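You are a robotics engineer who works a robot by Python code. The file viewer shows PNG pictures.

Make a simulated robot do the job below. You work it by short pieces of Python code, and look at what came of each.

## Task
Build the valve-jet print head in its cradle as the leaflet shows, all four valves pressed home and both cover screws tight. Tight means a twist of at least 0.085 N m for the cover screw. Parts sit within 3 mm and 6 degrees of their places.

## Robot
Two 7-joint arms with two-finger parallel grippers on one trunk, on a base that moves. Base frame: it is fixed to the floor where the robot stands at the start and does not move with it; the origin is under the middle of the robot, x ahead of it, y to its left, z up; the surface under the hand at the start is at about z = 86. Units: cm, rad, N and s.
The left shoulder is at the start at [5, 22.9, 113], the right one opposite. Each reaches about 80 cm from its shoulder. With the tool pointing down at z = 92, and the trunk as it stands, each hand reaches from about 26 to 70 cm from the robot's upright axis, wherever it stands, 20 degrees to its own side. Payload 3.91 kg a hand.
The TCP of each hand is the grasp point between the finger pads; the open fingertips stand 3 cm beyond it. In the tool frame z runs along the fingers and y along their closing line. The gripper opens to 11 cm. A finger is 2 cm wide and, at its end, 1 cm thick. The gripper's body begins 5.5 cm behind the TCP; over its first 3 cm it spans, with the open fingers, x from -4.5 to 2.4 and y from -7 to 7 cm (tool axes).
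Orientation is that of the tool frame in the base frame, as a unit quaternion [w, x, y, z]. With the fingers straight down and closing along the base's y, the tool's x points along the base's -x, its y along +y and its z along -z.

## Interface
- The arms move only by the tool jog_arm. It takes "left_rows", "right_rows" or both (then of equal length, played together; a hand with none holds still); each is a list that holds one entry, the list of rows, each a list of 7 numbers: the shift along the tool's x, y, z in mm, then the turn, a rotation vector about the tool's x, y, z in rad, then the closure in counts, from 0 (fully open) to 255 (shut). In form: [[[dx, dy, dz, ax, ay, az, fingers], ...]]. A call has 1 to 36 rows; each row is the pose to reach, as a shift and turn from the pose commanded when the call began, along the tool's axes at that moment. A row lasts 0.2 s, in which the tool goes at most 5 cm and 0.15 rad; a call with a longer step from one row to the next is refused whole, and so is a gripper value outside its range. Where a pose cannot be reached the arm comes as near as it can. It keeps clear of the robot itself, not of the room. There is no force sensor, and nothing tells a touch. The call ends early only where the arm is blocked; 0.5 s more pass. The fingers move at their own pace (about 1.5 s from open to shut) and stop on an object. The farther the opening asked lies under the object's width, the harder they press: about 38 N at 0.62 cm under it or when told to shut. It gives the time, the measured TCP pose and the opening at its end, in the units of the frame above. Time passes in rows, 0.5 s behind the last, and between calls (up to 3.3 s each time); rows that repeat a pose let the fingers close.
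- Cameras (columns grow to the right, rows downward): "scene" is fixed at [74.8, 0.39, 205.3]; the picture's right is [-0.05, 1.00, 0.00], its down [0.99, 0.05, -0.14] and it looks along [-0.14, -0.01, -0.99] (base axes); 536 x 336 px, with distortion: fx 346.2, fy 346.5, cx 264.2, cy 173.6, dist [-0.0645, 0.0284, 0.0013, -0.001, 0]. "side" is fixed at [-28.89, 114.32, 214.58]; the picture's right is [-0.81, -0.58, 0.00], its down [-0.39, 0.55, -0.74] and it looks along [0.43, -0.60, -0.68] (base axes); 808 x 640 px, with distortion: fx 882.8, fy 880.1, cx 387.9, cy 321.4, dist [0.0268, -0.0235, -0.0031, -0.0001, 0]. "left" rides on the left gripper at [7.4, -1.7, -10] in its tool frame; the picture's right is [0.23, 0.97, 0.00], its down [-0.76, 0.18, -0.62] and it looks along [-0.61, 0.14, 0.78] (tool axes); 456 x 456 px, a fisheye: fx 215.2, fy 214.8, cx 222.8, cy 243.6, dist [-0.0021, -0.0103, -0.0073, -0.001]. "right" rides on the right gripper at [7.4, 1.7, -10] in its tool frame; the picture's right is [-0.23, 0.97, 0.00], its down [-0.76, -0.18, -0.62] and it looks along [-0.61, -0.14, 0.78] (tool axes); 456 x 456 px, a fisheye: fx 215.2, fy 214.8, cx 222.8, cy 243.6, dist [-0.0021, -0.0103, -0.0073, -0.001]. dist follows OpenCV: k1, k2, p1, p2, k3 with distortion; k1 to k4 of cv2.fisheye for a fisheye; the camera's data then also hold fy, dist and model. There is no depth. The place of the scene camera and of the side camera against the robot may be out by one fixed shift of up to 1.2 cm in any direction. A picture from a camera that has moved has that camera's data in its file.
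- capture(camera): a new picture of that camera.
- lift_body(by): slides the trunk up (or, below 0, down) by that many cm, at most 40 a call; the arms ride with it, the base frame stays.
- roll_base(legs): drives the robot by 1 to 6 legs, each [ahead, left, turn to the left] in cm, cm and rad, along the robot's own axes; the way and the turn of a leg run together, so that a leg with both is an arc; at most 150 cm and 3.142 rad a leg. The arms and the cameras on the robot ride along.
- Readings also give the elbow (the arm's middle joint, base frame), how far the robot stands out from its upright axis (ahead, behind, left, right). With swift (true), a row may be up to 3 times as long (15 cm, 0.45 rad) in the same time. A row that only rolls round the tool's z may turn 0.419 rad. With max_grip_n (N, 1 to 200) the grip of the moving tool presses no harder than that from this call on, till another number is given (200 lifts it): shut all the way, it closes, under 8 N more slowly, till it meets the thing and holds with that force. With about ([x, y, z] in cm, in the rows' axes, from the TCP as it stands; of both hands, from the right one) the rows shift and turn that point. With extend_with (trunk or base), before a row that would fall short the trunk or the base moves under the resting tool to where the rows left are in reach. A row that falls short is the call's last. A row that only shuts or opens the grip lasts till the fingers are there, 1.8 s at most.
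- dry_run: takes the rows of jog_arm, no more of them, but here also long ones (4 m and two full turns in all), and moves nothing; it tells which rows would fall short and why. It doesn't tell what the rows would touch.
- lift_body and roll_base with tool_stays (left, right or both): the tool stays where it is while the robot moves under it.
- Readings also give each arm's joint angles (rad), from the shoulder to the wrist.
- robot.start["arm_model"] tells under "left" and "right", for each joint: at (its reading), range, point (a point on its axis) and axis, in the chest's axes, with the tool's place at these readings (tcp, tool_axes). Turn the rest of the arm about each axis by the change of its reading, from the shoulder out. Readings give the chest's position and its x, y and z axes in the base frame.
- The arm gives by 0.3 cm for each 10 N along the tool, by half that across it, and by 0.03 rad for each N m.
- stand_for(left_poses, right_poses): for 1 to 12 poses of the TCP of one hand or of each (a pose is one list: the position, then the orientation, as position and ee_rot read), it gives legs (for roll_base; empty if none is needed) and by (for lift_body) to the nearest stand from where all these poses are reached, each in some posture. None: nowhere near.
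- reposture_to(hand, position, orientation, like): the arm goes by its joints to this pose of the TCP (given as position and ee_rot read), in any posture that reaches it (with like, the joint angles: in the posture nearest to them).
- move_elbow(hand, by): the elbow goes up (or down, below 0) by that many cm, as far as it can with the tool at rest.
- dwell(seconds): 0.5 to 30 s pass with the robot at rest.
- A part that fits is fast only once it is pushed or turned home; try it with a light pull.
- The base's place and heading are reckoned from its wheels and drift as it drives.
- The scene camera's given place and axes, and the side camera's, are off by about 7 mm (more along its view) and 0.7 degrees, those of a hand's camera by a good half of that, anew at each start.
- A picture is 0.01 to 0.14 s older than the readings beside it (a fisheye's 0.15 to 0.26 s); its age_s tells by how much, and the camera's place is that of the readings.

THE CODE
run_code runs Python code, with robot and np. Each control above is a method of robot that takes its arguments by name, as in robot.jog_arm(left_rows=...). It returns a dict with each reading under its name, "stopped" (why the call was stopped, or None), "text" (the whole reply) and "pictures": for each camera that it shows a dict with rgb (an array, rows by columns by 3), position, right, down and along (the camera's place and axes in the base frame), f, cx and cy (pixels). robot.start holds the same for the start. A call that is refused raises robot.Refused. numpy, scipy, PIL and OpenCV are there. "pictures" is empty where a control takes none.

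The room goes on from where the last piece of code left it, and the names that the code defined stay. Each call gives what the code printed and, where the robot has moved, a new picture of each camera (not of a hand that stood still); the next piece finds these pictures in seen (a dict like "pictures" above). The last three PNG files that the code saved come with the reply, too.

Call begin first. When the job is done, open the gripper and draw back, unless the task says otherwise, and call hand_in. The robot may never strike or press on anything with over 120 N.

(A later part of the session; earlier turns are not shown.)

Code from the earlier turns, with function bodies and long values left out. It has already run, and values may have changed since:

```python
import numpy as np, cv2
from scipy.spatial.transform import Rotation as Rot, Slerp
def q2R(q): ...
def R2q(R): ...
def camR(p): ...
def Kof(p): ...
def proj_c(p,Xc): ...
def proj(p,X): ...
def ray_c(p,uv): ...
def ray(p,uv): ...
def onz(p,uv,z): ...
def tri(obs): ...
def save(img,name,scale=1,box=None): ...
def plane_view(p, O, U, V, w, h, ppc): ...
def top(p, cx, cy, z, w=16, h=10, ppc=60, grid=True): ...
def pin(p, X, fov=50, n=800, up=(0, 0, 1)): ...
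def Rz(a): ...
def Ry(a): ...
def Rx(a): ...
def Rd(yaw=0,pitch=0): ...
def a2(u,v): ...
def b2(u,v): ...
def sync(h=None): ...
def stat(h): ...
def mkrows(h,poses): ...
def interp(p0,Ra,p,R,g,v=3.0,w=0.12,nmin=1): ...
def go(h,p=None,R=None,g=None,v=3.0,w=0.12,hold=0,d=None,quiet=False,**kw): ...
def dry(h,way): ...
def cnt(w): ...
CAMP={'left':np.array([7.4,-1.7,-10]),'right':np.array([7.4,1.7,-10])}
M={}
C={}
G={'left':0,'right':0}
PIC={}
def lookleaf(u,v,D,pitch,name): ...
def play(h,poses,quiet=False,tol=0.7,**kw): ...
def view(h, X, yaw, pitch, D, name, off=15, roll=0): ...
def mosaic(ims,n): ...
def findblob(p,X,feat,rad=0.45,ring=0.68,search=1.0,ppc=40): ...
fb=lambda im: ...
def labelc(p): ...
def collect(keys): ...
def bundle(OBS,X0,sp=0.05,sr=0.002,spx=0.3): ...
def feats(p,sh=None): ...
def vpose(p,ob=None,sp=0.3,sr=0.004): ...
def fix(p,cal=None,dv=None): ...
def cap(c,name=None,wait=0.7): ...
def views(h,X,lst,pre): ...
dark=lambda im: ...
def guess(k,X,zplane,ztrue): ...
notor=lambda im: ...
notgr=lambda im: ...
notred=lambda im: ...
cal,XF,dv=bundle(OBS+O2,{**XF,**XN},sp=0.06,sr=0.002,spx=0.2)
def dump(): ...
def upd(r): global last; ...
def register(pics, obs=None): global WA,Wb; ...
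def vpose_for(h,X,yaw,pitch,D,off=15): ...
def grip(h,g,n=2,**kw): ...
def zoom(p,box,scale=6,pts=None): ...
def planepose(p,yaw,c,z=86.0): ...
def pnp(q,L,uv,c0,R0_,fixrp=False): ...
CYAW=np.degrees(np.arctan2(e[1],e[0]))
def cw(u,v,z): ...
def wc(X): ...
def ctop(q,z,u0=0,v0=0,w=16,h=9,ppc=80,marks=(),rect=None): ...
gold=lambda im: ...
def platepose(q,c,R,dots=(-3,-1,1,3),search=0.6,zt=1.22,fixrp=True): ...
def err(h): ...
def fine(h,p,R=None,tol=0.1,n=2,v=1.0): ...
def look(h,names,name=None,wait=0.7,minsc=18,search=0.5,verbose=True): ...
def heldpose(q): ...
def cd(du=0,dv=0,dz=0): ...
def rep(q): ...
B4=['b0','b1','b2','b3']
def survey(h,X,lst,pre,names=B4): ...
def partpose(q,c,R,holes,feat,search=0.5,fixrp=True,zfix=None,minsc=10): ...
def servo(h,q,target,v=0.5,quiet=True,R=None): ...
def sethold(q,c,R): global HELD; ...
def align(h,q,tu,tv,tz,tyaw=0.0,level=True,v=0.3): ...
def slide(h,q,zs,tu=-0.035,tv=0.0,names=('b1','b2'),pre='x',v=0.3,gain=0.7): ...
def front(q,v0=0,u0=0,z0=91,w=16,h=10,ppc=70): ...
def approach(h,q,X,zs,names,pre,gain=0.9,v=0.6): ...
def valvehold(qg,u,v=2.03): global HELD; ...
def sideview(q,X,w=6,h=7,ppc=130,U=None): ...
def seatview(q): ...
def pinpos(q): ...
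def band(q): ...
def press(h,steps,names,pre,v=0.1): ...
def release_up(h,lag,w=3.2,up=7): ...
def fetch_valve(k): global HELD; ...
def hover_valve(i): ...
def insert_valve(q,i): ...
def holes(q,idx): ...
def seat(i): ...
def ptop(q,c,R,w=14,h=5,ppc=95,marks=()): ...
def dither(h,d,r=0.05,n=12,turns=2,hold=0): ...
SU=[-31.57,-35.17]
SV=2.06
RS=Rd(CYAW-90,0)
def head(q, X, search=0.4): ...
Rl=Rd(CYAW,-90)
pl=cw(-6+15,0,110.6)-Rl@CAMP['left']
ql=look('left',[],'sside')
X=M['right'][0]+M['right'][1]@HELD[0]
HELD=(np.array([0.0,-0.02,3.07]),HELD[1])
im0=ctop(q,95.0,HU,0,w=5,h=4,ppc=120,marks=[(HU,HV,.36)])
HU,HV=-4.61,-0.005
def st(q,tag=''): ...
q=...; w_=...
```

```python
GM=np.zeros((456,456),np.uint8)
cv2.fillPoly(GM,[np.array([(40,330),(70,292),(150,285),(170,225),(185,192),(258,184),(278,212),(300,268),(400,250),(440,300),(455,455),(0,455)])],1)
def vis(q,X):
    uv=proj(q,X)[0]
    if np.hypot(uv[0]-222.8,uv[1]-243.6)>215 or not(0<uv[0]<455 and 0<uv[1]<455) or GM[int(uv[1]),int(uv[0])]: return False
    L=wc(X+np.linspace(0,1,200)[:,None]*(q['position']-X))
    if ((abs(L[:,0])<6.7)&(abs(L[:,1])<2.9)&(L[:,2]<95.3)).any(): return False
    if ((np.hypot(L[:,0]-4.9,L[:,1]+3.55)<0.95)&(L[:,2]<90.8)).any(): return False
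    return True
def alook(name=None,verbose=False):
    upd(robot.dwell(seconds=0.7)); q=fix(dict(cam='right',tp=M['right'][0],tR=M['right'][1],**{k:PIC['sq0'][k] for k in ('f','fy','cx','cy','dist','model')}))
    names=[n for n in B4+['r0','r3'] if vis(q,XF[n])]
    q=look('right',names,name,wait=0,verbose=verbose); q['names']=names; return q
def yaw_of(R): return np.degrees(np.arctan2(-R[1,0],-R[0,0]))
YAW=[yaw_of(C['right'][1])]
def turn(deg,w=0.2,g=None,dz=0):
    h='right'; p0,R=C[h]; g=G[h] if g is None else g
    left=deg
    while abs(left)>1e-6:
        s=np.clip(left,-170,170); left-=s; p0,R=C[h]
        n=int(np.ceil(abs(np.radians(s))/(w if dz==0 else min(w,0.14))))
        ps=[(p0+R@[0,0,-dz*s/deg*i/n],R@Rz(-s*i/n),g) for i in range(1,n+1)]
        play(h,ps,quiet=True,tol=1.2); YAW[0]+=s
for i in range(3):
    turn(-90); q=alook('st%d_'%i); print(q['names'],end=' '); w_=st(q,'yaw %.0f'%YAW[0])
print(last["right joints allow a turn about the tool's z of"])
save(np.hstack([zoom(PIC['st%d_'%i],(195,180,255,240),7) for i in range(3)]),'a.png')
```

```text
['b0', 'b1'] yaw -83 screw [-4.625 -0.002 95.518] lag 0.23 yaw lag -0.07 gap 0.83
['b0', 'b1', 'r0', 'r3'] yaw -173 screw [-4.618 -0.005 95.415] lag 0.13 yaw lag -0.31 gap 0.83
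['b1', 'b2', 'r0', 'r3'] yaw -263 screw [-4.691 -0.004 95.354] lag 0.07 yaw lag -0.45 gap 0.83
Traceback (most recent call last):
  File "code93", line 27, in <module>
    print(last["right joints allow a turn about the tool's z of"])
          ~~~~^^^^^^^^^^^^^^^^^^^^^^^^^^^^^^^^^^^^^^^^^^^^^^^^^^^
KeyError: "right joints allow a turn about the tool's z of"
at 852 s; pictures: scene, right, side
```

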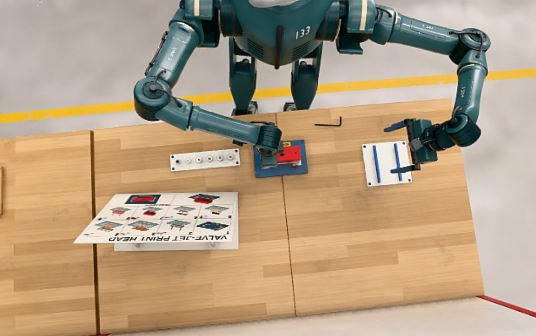

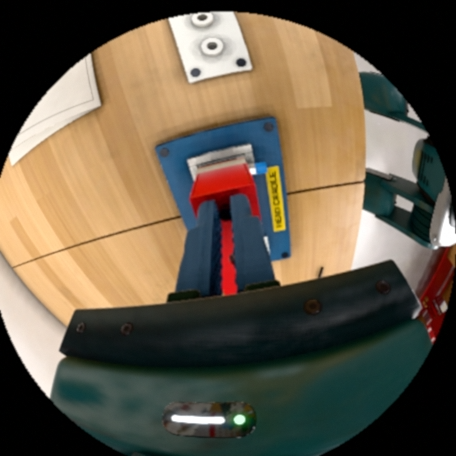

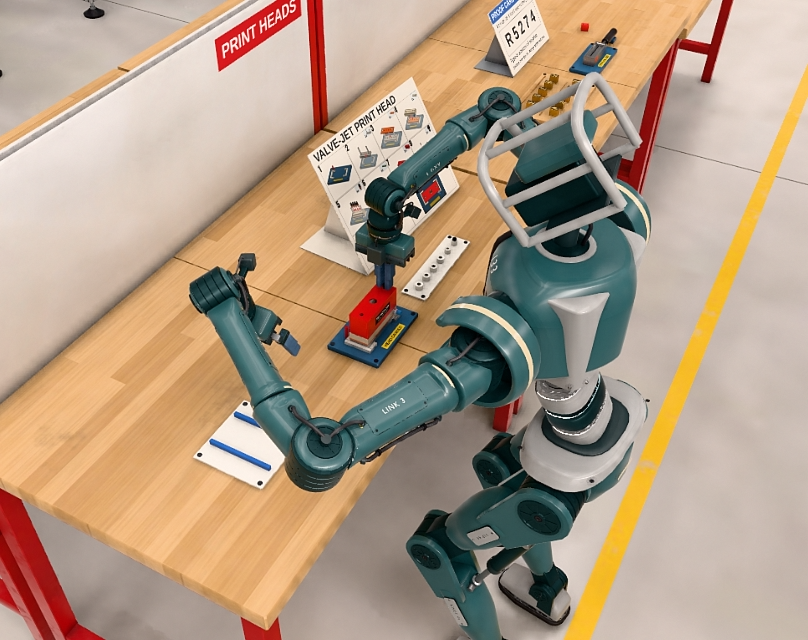

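```python
import inspect
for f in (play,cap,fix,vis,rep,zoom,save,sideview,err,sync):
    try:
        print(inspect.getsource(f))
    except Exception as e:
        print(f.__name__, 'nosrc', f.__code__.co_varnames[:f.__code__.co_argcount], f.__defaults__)
q=alook('t0',verbose=True); st(q,'now'); print(q['names'])
from PIL import Image
Image.fromarray(PIC['t0']['rgb']).resize((912,912),Image.LANCZOS).save('t0.png')
print(XF)
print(M['left'],C['left'])
```

```text
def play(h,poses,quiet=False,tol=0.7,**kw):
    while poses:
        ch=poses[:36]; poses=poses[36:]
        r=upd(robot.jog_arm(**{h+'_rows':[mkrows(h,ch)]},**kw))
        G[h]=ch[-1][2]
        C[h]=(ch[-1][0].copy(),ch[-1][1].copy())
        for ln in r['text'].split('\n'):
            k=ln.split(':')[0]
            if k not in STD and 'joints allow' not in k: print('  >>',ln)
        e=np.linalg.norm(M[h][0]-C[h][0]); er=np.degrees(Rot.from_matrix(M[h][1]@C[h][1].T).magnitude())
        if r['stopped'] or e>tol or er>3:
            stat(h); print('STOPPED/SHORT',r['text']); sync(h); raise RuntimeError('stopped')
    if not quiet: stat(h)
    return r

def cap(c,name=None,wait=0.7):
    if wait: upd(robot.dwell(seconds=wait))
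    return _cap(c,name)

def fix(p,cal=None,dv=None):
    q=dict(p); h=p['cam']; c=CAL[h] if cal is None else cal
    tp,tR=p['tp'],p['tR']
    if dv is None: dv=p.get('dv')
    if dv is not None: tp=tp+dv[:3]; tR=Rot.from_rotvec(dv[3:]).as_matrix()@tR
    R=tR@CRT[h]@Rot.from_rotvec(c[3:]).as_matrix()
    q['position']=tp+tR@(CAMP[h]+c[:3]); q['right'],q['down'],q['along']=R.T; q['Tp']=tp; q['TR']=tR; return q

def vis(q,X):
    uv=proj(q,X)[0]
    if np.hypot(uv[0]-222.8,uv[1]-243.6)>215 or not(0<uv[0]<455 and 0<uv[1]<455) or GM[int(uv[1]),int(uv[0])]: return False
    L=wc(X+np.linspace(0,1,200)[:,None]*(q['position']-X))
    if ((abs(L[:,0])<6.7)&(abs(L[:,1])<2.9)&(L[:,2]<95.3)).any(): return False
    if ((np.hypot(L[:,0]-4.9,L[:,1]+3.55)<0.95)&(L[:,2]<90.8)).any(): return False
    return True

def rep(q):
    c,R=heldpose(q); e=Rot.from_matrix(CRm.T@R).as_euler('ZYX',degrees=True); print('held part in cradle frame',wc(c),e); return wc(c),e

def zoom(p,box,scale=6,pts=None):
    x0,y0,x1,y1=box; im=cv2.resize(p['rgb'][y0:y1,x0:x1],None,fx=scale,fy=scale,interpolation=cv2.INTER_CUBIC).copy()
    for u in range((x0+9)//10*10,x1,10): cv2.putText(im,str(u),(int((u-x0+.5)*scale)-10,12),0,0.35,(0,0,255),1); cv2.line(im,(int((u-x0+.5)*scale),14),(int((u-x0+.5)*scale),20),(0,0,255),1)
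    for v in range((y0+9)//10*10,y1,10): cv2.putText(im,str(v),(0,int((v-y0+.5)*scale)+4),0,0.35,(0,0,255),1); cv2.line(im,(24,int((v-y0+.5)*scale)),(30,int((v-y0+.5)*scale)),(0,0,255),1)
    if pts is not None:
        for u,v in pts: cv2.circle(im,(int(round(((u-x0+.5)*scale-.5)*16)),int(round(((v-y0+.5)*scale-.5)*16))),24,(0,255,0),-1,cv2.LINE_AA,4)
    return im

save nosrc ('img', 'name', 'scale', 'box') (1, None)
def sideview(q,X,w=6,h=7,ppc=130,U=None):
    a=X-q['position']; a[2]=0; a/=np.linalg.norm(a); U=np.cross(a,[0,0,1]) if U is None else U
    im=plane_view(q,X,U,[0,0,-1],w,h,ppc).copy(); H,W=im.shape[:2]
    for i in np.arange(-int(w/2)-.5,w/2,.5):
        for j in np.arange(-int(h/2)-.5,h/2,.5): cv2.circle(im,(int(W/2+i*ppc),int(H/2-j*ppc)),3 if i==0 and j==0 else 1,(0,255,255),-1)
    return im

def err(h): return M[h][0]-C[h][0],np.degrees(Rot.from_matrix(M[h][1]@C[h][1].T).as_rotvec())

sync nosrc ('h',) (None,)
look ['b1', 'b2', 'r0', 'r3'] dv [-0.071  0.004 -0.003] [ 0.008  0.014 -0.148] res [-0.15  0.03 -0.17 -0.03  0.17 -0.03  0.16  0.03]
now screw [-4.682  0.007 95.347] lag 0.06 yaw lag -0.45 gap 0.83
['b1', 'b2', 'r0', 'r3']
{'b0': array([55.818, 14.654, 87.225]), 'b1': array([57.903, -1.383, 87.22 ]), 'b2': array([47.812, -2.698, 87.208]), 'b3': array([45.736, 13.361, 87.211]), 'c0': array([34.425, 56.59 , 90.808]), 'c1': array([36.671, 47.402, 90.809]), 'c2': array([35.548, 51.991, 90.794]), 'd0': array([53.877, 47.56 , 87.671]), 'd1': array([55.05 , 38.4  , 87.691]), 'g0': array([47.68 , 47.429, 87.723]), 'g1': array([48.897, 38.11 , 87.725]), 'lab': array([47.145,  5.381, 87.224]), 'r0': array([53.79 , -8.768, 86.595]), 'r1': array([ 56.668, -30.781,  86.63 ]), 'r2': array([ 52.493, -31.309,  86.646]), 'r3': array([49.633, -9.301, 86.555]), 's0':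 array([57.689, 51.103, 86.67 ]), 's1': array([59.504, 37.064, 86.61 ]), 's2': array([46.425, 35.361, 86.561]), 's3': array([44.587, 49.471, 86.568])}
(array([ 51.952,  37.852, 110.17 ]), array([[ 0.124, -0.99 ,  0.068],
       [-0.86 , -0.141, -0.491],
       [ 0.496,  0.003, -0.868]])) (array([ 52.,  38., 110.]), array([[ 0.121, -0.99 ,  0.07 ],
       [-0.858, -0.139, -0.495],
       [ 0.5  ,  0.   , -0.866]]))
at 852 s; pictures: scene, side, t0.png
```

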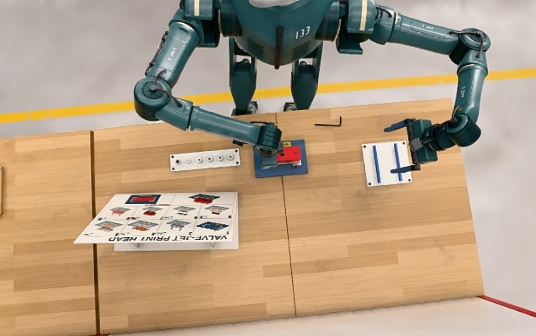

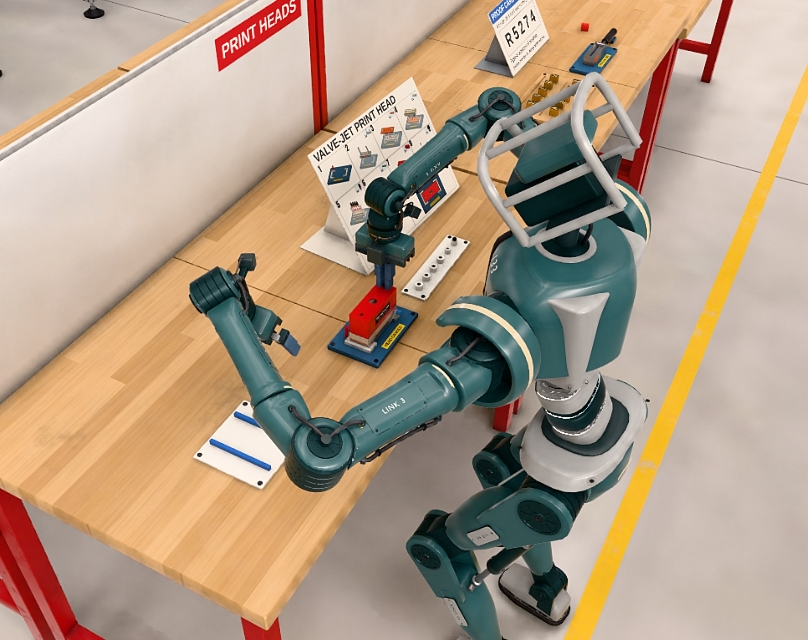

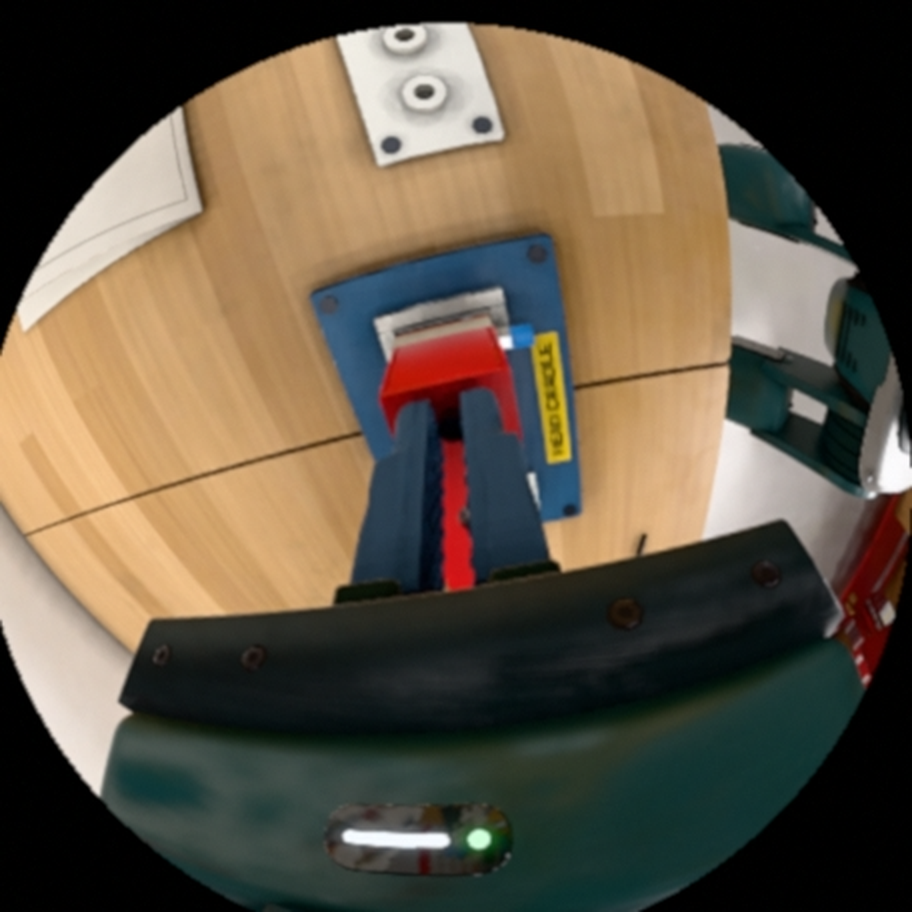

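```python
go('right',d=[0.0,-0.2,0.05],v=0.3,quiet=True); q=alook('t1'); st(q,'centred'); print(*err('right'))
go('right',d=[0,0,0.2],v=0.3,quiet=True); q=alook('t2'); st(q,'pull'); print(*err('right'))
go('right',d=[0,0,-0.2],v=0.3,quiet=True); q=alook('t3'); st(q,'back'); print(*err('right'))
```

```text
centred screw [-4.726  0.013 95.374] lag 0.04 yaw lag -0.20 gap 0.83
[-0.104 -0.125  0.045] [ 0.227  0.258 -0.051]
pull screw [-4.776  0.07  95.416] lag -0.12 yaw lag -0.18 gap 0.83
[-0.164 -0.165 -0.035] [ 0.227  0.258 -0.051]
back screw [-4.763  0.013 95.363] lag 0.03 yaw lag -0.21 gap 0.83
[-0.054 -0.155  0.045] [ 0.065  0.248 -0.051]
at 856 s; pictures: scene, side
```

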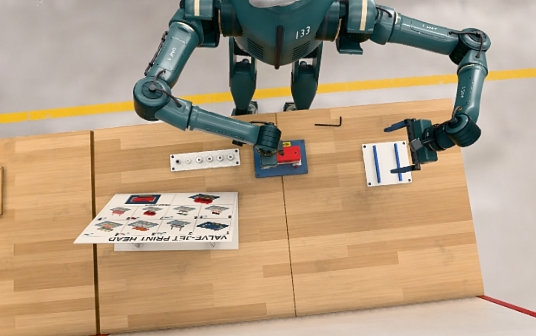

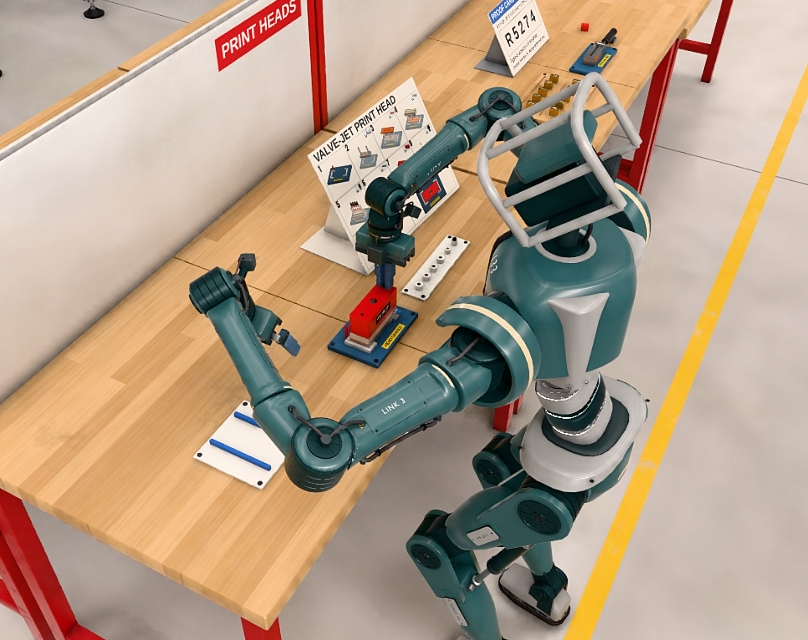

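```python
go('right',d=[0,0.08,0],v=0.3,quiet=True)
grip('right',cnt(2.4),quiet=True); q=alook('t4'); st(q,'open'); print(*err('right'))
go('right',d=[0,0,2.0],v=0.6,quiet=True)
turn(7.4-YAW[0],w=0.35)
q=alook('t5',verbose=True); st(q,'up'); print(*err('right'),YAW)
Y,s_=head(q,cw(-4.65,0,95.9)); print('head',wc(Y),s_)
uv=proj(q,cw(-4.65,0,95.6))[0].astype(int)
save(zoom(q,(uv[0]-40,uv[1]-40,uv[0]+40,uv[1]+40),10,proj(q,[cw(-4.65,0,95.0),cw(-4.65,0,95.9)])),'z.png')
```

```text
open screw [-4.751  0.033 95.289] lag -0.05 yaw lag -0.18 gap 2.35
[-0.004 -0.205  0.045] [ 0.076  0.086 -0.051]
look ['b2', 'b3', 'r0', 'r3'] dv [-0.009  0.136 -0.156] [ 0.154  0.024 -0.134] res [-0.18  0.11  0.04  0.11  0.08 -0.14  0.15 -0.14]
up screw [-4.701  0.018 97.284] lag -0.05 yaw lag -0.13 gap 2.35
[ 0.016 -0.275  0.105] [-0.129  0.221  0.007] [np.float64(7.399999999999977)]
head [-4.722  0.118 95.9  ] 32.93790179360987
at 864 s; pictures: scene, right, side, z.png
```

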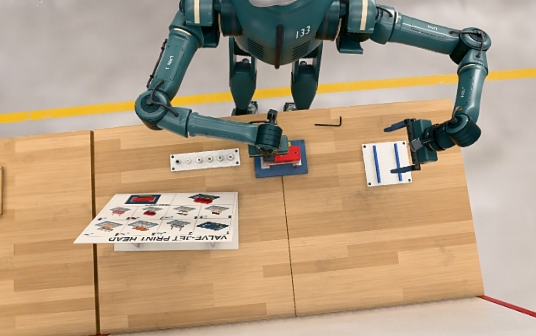

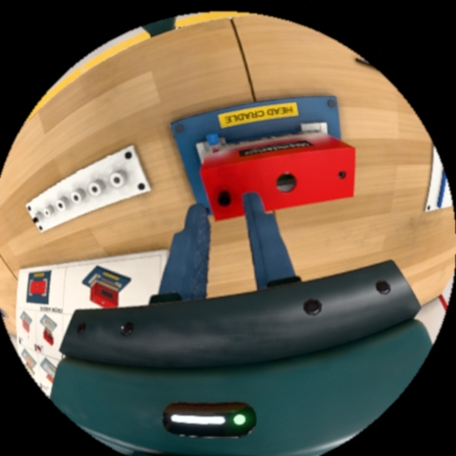

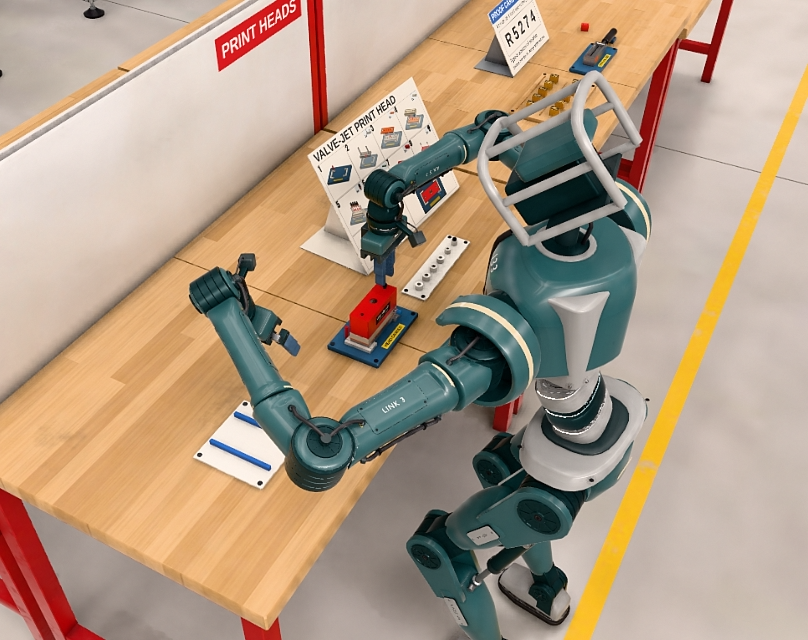

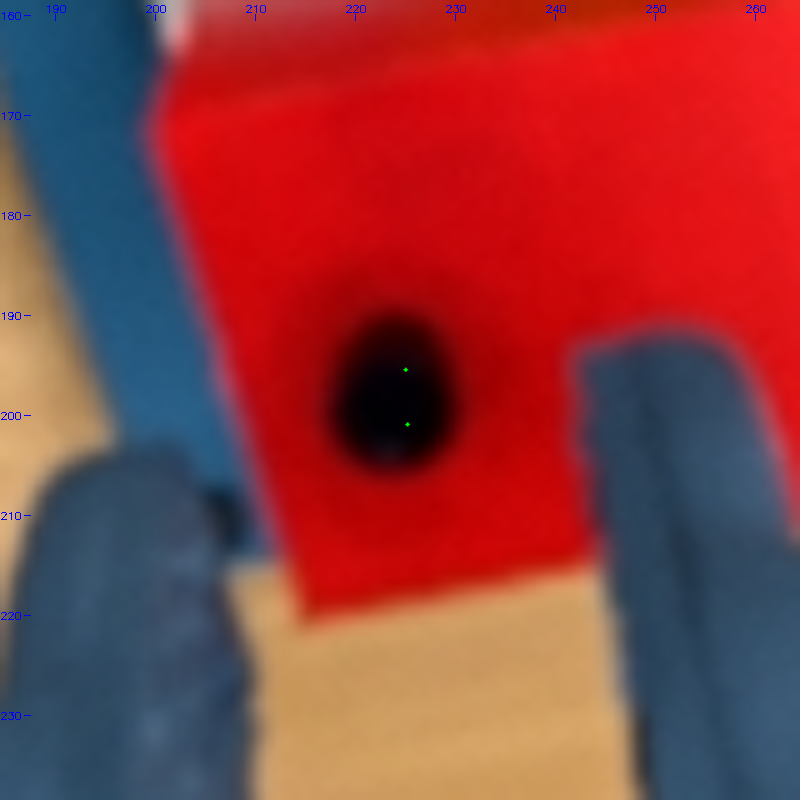

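```python
go('right',d=[0,0,3],v=1.5,quiet=True)
go('right',cw(SU[1],SV,103.0),RS,g=cnt(2.2),v=3.5)
go('right',cw(SU[1],SV,96.0),RS,v=2.5)
q=look('right',['r1','r2'],'u0')
Y,s_=head(q,cw(SU[1],SV,88.0)); print('head',wc(Y),s_,'tcp',wc(q['Tp']))
for k in list(PIC)[-90:]:
    p=PIC[k]
    if p.get('cam')=='left': print(k,wc(p['tp']),wc(fix(p)['position']),Rot.from_matrix(p['tR']).as_quat())
```

```text
right t 866.7 meas [ 54.218 -29.39  102.97 ] err [-0.077 -0.23  -0.03 ] rot err deg [-0.136  0.336  0.021] gap 2.18 stop None
right t 867.7 meas [ 54.298 -29.64   96.03 ] err [ 0.003 -0.48   0.03 ] rot err deg [-0.243  0.214  0.021] gap 2.18 stop None
look ['r1', 'r2'] dv [-0.1   -0.044 -0.016] [-0.01   0.021 -0.021] res [-0.07  0.04  0.04 -0.08]
head [-35.173   1.992  88.   ] 128.67703458965295 tcp [-35.513   2.092  96.054]
pv0 [  2.238   0.848 102.47 ] [ -5.494  -0.64  112.733] [ 0.75  -0.661  0.001 -0.001]
pv1 [  1.907  -0.914 102.8  ] [ -4.384   3.671 112.902] [-0.424  0.906  0.001 -0.002]
pv2 [  0.655  -3.705 102.11 ] [ -0.776   3.92  112.35 ] [-0.061  0.998  0.002 -0.002]
pv3 [  0.824   4.24  102.2  ] [ -0.612  16.915 101.874] [-0.054  0.886  0.027  0.459]
d0 [36.401 -7.299 93.51 ] [ 28.714  -8.873 103.615] [ 0.751 -0.66  -0.001  0.001]
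da0 [36.506 -7.343 91.26 ] [ 28.795  -9.031 101.362] [ 0.751 -0.66  -0.001  0.001]
da1 [36.448 -7.244 90.03 ] [ 28.721  -8.942 100.148] [ 0.751 -0.66  -0.001  0.001]
db [36.458 -7.246 90.03 ] [ 28.725  -8.941 100.153] [ 0.751 -0.66  -0.001  0.001]
dc [36.312 -7.126 92.91 ] [ 28.576  -8.812 103.052] [ 0.751 -0.66  -0.001  0.001]
d4 [ 0.038  0.147 98.92 ] [ -7.603  -1.364 109.074] [ 0.751 -0.66   0.     0.   ]
ds0 [ 0.018  0.15  98.15 ] [ -7.61   -1.465 108.354] [ 0.751 -0.66   0.     0.   ]
ds1 [-0.101  0.165 97.64 ] [ -7.701  -1.468 107.868] [ 0.751 -0.66   0.     0.   ]
ds2 [ 0.033  0.027 97.56 ] [ -7.606  -1.586 107.605] [ 0.751 -0.66   0.     0.   ]
dt0 [ 0.089 -0.081 97.34 ] [ -7.593  -1.514 107.405] [ 0.751 -0.66   0.     0.   ]
du [-0.031  0.005 96.93 ] [ -7.649  -1.588 106.998] [ 0.751 -0.66   0.     0.   ]
dv0 [ 0.101  0.008 96.48 ] [ -7.627  -1.513 106.599] [ 0.751 -0.66   0.     0.   ]
dw [ 0.099 -0.083 96.08 ] [ -7.63   -1.524 106.181] [ 0.751 -0.66   0.     0.   ]
dx0 [ 0.053  0.024 95.91 ] [ -7.643  -1.52  105.982] [ 0.751 -0.66   0.     0.   ]
dx1 [ 0.018 -0.012 95.8  ] [ -7.587  -1.485 105.857] [ 0.751 -0.66   0.002  0.   ]
dx2 [ 0.018 -0.012 95.8  ] [ -7.583  -1.492 105.864] [ 0.751 -0.66   0.002  0.   ]
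pd0 [  2.032   0.895 103.73 ] [ -5.661  -0.581 113.989] [ 0.748 -0.664  0.001  0.   ]
pd1 [  0.848  -3.7   103.22 ] [ -0.737   3.917 113.377] [-0.061  0.998  0.002 -0.002]
pd2 [  0.861   4.598 103.54 ] [ -0.607  17.322 103.207] [-0.056  0.886  0.028  0.459]
c0 [47.668 10.352 96.   ] [ 40.303   7.931 106.177] [ 0.786 -0.618 -0.     0.002]
c1 [47.695 10.399 92.23 ] [ 40.27    7.99  102.393] [ 0.786 -0.618 -0.     0.002]
c2 [47.512 10.161 91.55 ] [ 40.058   7.723 101.685] [ 0.786 -0.618 -0.002  0.002]
c3 [47.759 10.199 94.52 ] [ 40.305   7.762 104.655] [ 0.786 -0.618 -0.002  0.002]
c4 [  0.131   0.165 101.9  ] [ -7.627  -1.431 112.027] [ 0.75  -0.661 -0.001 -0.001]
cs0 [  0.184   0.178 100.92 ] [ -7.54   -1.476 111.002] [ 0.75  -0.661  0.     0.   ]
cs1 [ 0.078  0.142 99.91 ] [ -7.613  -1.461 110.002] [ 0.75  -0.661 -0.001 -0.001]
cs2 [ 0.165 -0.041 99.19 ] [ -7.592  -1.52  109.311] [ 0.75  -0.661 -0.001 -0.001]
ct [ 0.217 -0.028 98.52 ] [ -7.618  -1.629 108.62 ] [ 0.75  -0.661 -0.001 -0.001]
cu0 [ 0.106  0.047 97.41 ] [ -7.556  -1.472 107.485] [ 0.75  -0.661  0.     0.   ]
cu1 [-0.09   0.013 96.22 ] [ -7.665  -1.488 106.351] [ 0.75  -0.661  0.     0.   ]
cv_ [ 0.009 -0.152 95.75 ] [ -7.594  -1.64  105.87 ] [ 0.75  -0.661  0.     0.   ]
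cx0 [-0.091 -0.068 95.74 ] [ -7.706  -1.628 105.835] [ 0.75  -0.661 -0.001 -0.   ]
cx1 [-0.064 -0.021 95.75 ] [ -7.654  -1.573 105.851] [ 0.75  -0.661  0.     0.   ]
cx2 [ 0.029 -0.003 95.78 ] [ -7.653  -1.561 105.851] [ 0.75  -0.661  0.     0.   ]
pc0 [  2.994   1.698 100.42 ] [ -4.643   0.214 110.52 ] [ 0.75  -0.661  0.     0.   ]
pc1 [ 12.292   1.856 100.28 ] [  4.695   0.226 110.384] [ 0.75  -0.661  0.     0.   ]
pcv0 [  0.788  -3.924 103.67 ] [ -0.684   3.715 113.933] [-0.062  0.998 -0.001 -0.003]
pcv1 [  0.609   5.064 104.3  ] [ -0.765  17.785 103.829] [-0.056  0.885  0.027  0.461]
sside [ -0.795   1.95  103.06 ] [  9.344   0.363 110.735] [ 0.532 -0.466  0.53   0.467]
at 868 s; pictures: scene, right, side
```

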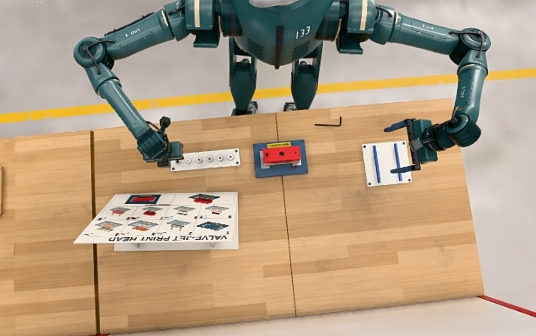

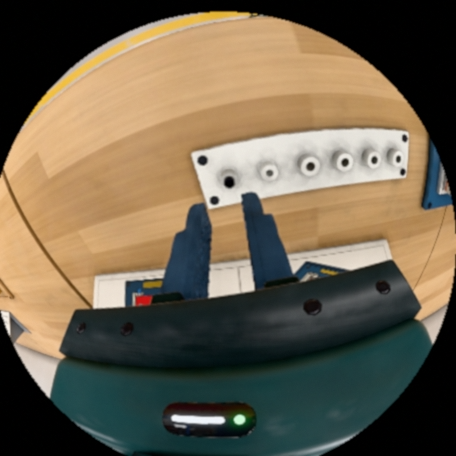

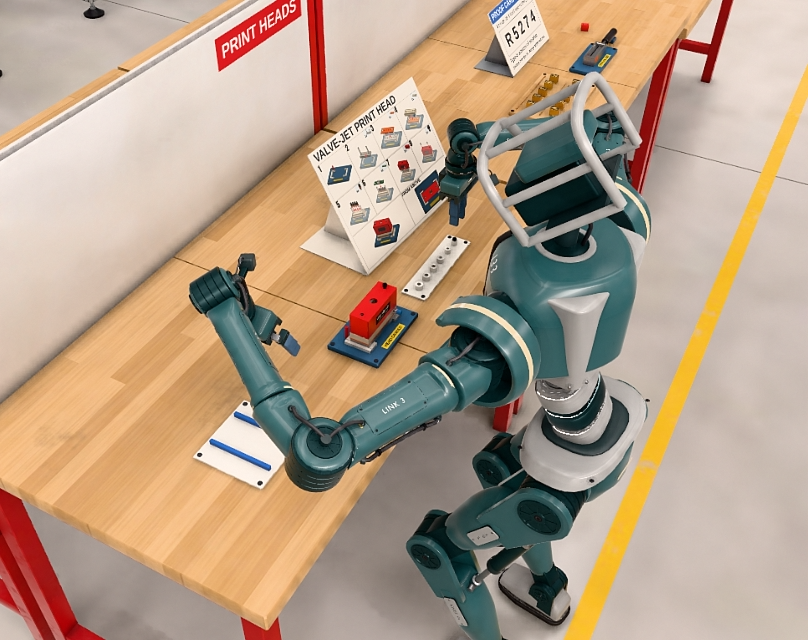

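```python
def tcp_to(h,q,T,gain=1.0,v=0.6):
    go(h,d=(T-q['Tp'])*np.array([gain,gain,1]),v=v,quiet=True)
tcp_to('right',q,cw(-35.17,2.03,92.5),v=1.2)
q=look('right',['r1','r2'],'u1'); Y,s_=head(q,cw(SU[1],SV,88.26)); print('head',wc(Y),s_,'tcp',wc(q['Tp']))
Y2,s_=head(q,cw(SU[1],SV,88.0)); print('head mid',wc(Y2))
tcp_to('right',q,cw(-35.17,2.03,91.4),gain=0.8)
q=look('right',['r1','r2'],'u2'); Y,s_=head(q,cw(SU[1],SV,88.26)); print('head',wc(Y),s_,'tcp',wc(q['Tp']))
Y2,s_=head(q,cw(SU[1],SV,88.0)); print('head mid',wc(Y2))
uv=proj(q,cw(SU[1],SV,88.0))[0].astype(int)
save(zoom(q,(uv[0]-40,uv[1]-40,uv[0]+40,uv[1]+40),10,proj(q,[cw(SU[1],SV,87.67),cw(SU[1],SV,88.26)])),'z.png')
```

```text
look ['r1', 'r2'] dv [ 0.046 -0.094 -0.01 ] [-0.012 -0.033 -0.146] res [-0.53  0.1   0.44 -0.07]
head [-35.196   2.051  88.26 ] 93.62442034891929 tcp [-35.033   2.053  92.49 ]
head mid [-35.236   1.9    88.   ]
look ['r1', 'r2'] dv [ 0.021  0.011 -0.034] [ 0.005 -0.022 -0.111] res [-0.37  0.06  0.33 -0.05]
head [-35.207   2.056  88.26 ] 84.77082100797465 tcp [-35.176   2.006  91.296]
head mid [-35.243   1.894  88.   ]
at 871 s; pictures: scene, right, side, z.png
```

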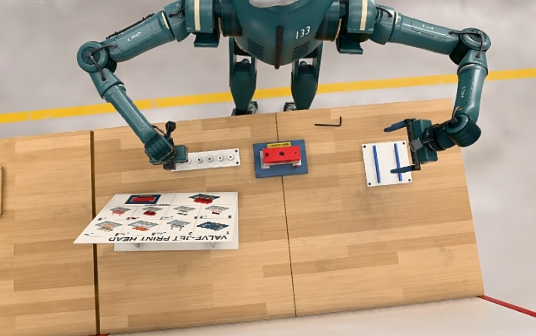

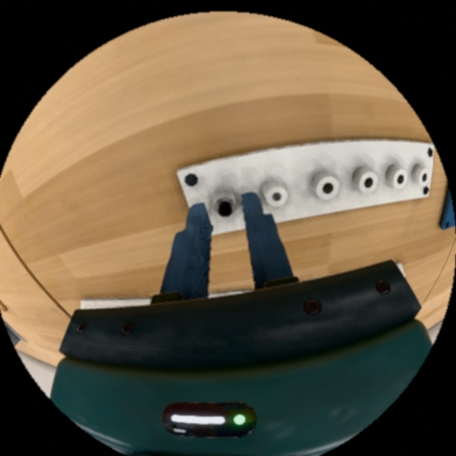

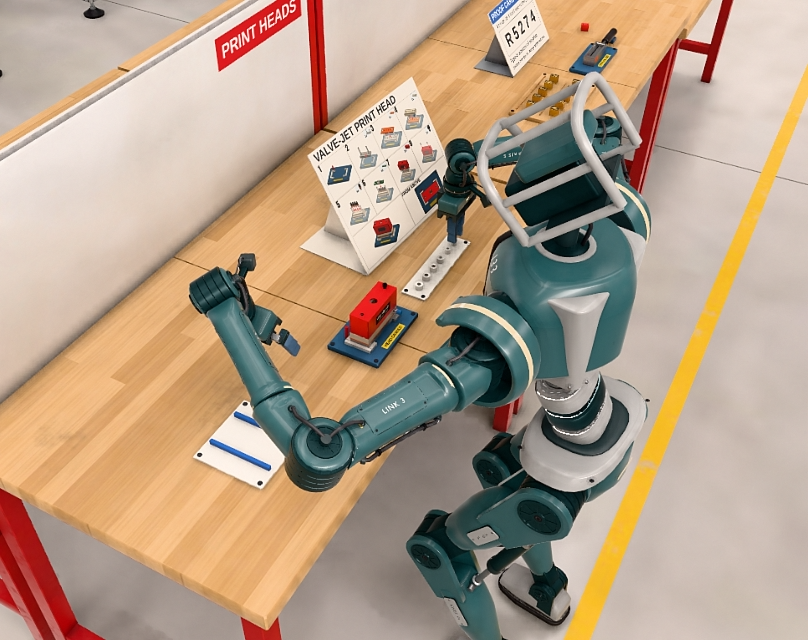

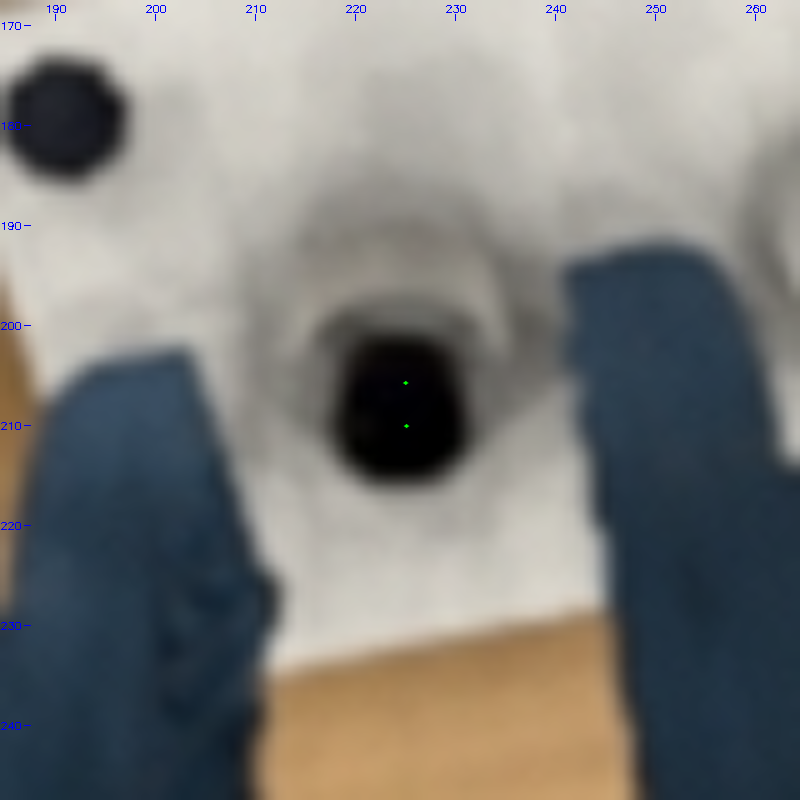

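```python
tcp_to('right',q,cw(-35.19,2.03,90.75),gain=0.7,v=0.4)
q=look('right',['r1','r2'],'u3'); Y,s_=head(q,cw(SU[1],SV,88.26)); print('head',wc(Y),s_,'tcp',wc(q['Tp']))
assert np.linalg.norm((wc(Y)-wc(q['Tp']))[:2])<0.2 and abs(q['Tp'][2]-90.75)<0.1
grip('right',255,n=3,max_grip_n=20)
q=look('right',['r1','r2'],'u4'); print('tcp',wc(q['Tp']),last['right_finger_gap'])
zg=q['Tp'][2]
go('right',d=[0,0,1.6],v=0.4,quiet=True); go('right',d=[0,0,2.5],v=1.0)
q=look('right',['r1','r2'],'u5')
X=heldpose(q)[0]; uv=proj(q,X)[0].astype(int)
save(zoom(q,(uv[0]-40,uv[1]-40,uv[0]+40,uv[1]+40),10,proj(q,[X,X+[0,0,0.55],X-[0,0,1.0]])),'z.png')
```

```text
look ['r1', 'r2'] dv [0.116 0.017 0.019] [ 0.005 -0.046 -0.148] res [-0.49  0.13  0.44 -0.08]
head [-35.208   2.     88.26 ] 77.75309905327745 tcp [-35.135   2.036  90.899]
Traceback (most recent call last):
  File "code100", line 3, in <module>
    assert np.linalg.norm((wc(Y)-wc(q['Tp']))[:2])<0.2 and abs(q['Tp'][2]-90.75)<0.1
           ^^^^^^^^^^^^^^^^^^^^^^^^^^^^^^^^^^^^^^^^^^^^^^^^^^^^^^^^^^^^^^^^^^^^^^^^^
AssertionError
at 873 s; pictures: scene, right, side
```

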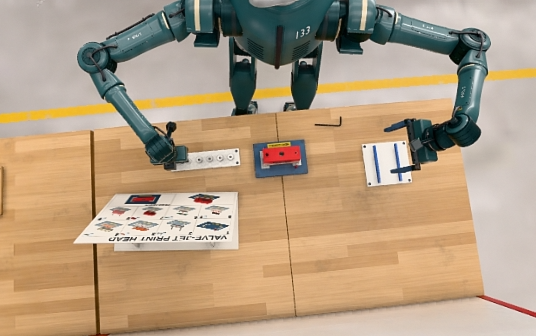

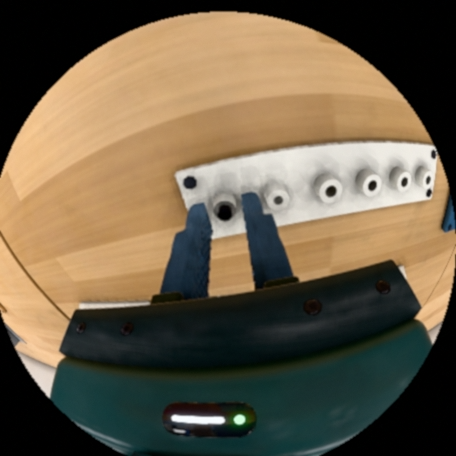

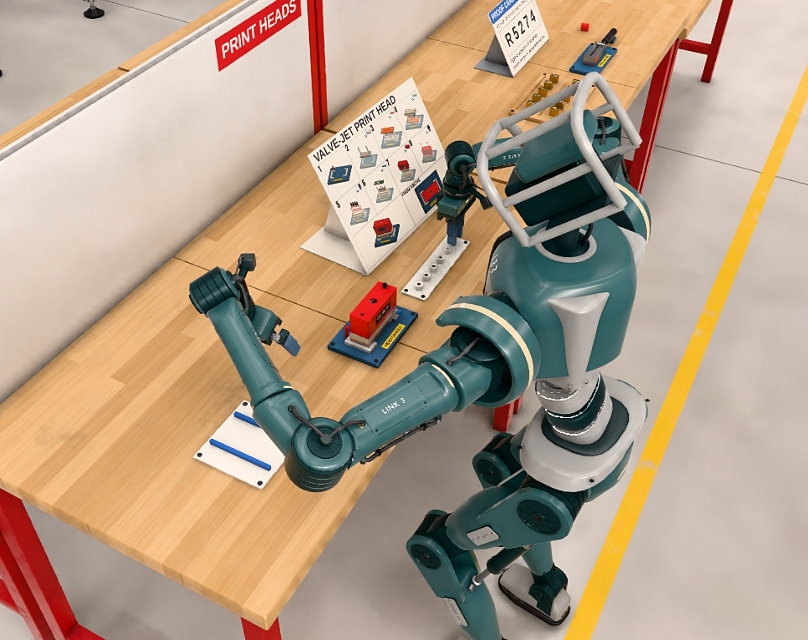

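```python
print(*err('right'))
go('right',d=cd(-0.04,0,-0.13),v=0.3,quiet=True)
q=look('right',['r1','r2'],'u3'); Y,s_=head(q,cw(SU[1],SV,88.26)); print('head',wc(Y),s_,'tcp',wc(q['Tp']),*err('right'))
assert np.linalg.norm((wc(Y)-wc(q['Tp']))[:2])<0.2 and abs(q['Tp'][2]-90.75)<0.12
grip('right',255,n=3,max_grip_n=20)
q=look('right',['r1','r2'],'u4'); print('tcp',wc(q['Tp']),last['right_finger_gap'])
zg=q['Tp'][2]
go('right',d=[0,0,1.6],v=0.4,quiet=True); go('right',d=[0,0,2.5],v=1.0)
q=look('right',['r1','r2'],'u5')
X=heldpose(q)[0]; uv=proj(q,X)[0].astype(int)
save(zoom(q,(uv[0]-40,uv[1]-40,uv[0]+40,uv[1]+40),10,proj(q,[X,X+[0,0,0.55],X-[0,0,1.0]])),'z.png')
```

```text
[-0.132 -0.21   0.071] [-0.243  0.214  0.021]
look ['r1', 'r2'] dv [ 0.024 -0.015 -0.056] [ 0.003 -0.023 -0.133] res [-0.44  0.05  0.38 -0.04]
head [-35.211   2.003  88.26 ] 74.92814754389819 tcp [-35.14    2.018  90.754] [-0.027 -0.141  0.131] [-0.243  0.214  0.021]
right t 875.7 meas [ 54.308 -29.11   90.82 ] err [-0.027 -0.141  0.141] rot err deg [-0.129  0.221  0.021] gap 0.84 stop None
look ['r2'] dv [ 0.001  0.025 -0.005] [ 0.003 -0.    -0.001] res [ 0.01 -0.  ]
tcp [-35.098   2.036  90.815] 0.84
right t 878.5 meas [ 54.168 -29.04   94.79 ] err [-0.167 -0.071  0.011] rot err deg [-0.129  0.221  0.021] gap 0.84 stop None
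look ['r1', 'r2'] dv [-0.059 -0.079  0.546] [-0.029 -0.158 -0.271] res [-0.76  1.54  0.63 -1.34]
at 879 s; pictures: scene, right, side, z.png
```

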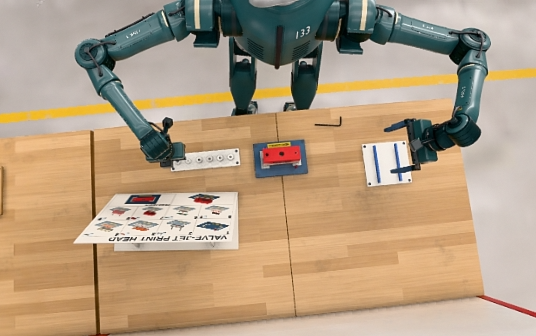

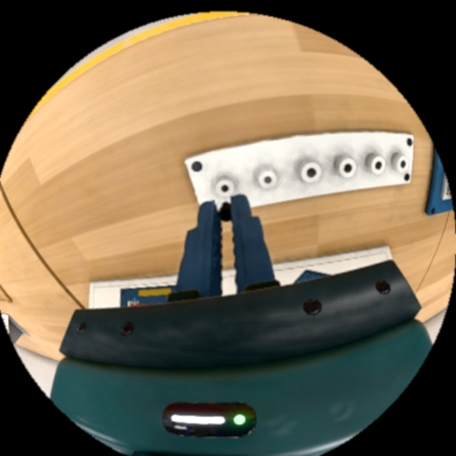

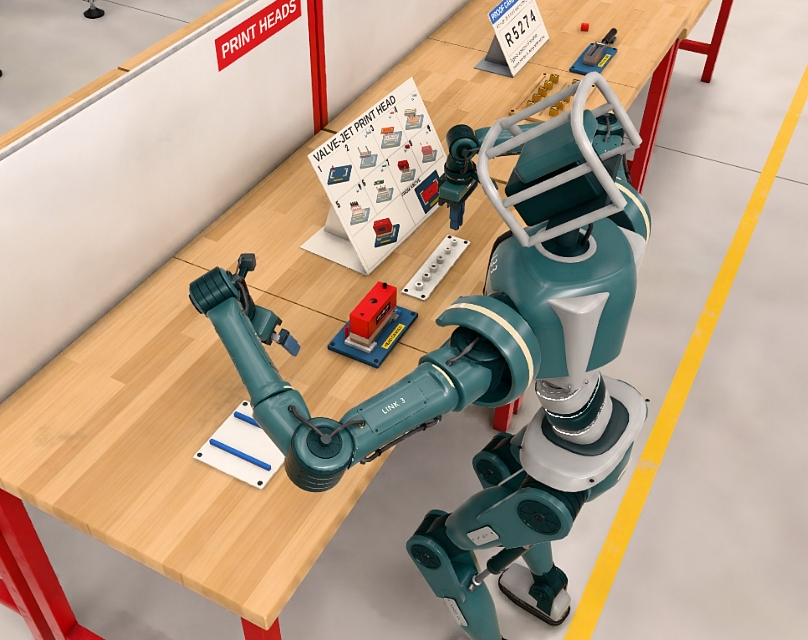

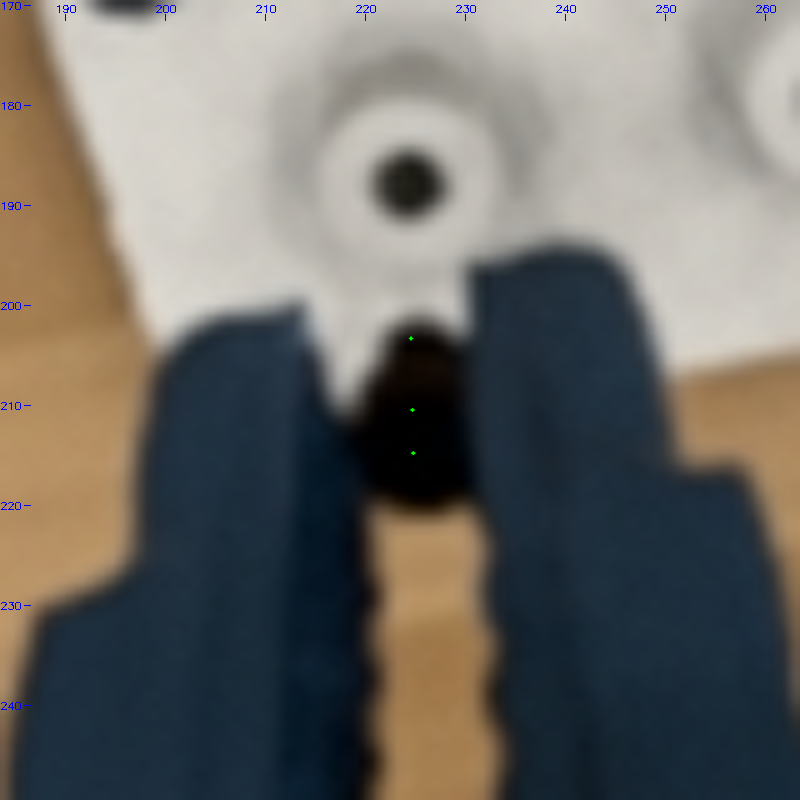

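```python
go('right',cw(SU[1],SV,103.0),RS,v=2.0,quiet=True)
go('right',cw(4.77,0,102.5),RS,v=3.0)
q=alook('u6',verbose=True); rep(q)
print([k for k in list(PIC)[-45:]])
X=heldpose(q)[0]; pts=proj(q,[X,X+[0,0,0.55],X-[0,0,1.0]])
box=(190,175,260,245)
ks=[k for k in PIC if k.startswith('s') and PIC[k].get('cam')=='right'][-14:]
print([(k,wc(PIC[k]['tp'])) for k in ks])
save(np.hstack([zoom(PIC['u5'],box,7,pts),zoom(PIC['u6'],box,7,pts)]),'z.png')
```

```text
right t 884.0 meas [ 51.31   10.433 102.52 ] err [ 0.106 -0.281  0.02 ] rot err deg [-0.243  0.214  0.021] gap 0.84 stop None
look ['b2', 'b3', 'r0', 'r3'] dv [-0.033 -0.001 -0.02 ] [ 0.086  0.056 -0.137] res [-0.37  0.04  0.11  0.14  0.12 -0.16  0.13 -0.1 ]
held part in cradle frame [ 4.451 -0.02  99.42 ] [-0.261  0.222  0.409]
['cs0', 'cs1', 'cs2', 'ct', 'cu0', 'cu1', 'cv_', 'cx0', 'cx1', 'cx2', 'pc0', 'pc1', 'pcv0', 'pcv1', 'sc0', 'sc1', 't0', 't1', 'sa0', 'sa1', 'sa2', 'sb0', 'sg', 'sh', 'sside', 'sp0', 'sp1', 'sp2', 'sq0', 'sq1', 'sq2', 'st0_', 'st1_', 'st2_', 't2', 't3', 't4', 't5', 'u0', 'u1', 'u2', 'u3', 'u4', 'u5', 'u6']
[('sa1', array([-31.696,   1.866,  91.69 ])), ('sa2', array([-31.61 ,   1.905,  90.85 ])), ('sb0', array([-31.473,   2.109,  90.77 ])), ('sg', array([-31.473,   2.109,  90.76 ])), ('sh', array([-31.652,   2.052,  96.24 ])), ('sp0', array([ -4.732,  -0.088, 100.21 ])), ('sp1', array([-4.819, -0.056, 99.72 ])), ('sp2', array([-4.649, -0.069, 99.34 ])), ('sq0', array([-4.661,  0.074, 98.77 ])), ('sq1', array([-4.597, -0.136, 98.58 ])), ('sq2', array([-4.597, -0.136, 98.58 ])), ('st0_', array([-4.569,  0.082, 98.54 ])), ('st1_', array([-4.643, -0.1  , 98.44 ])), ('st2_', array([-4.687, -0.053, 98.42 ]))]
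at 885 s; pictures: scene, right, side, z.png
```

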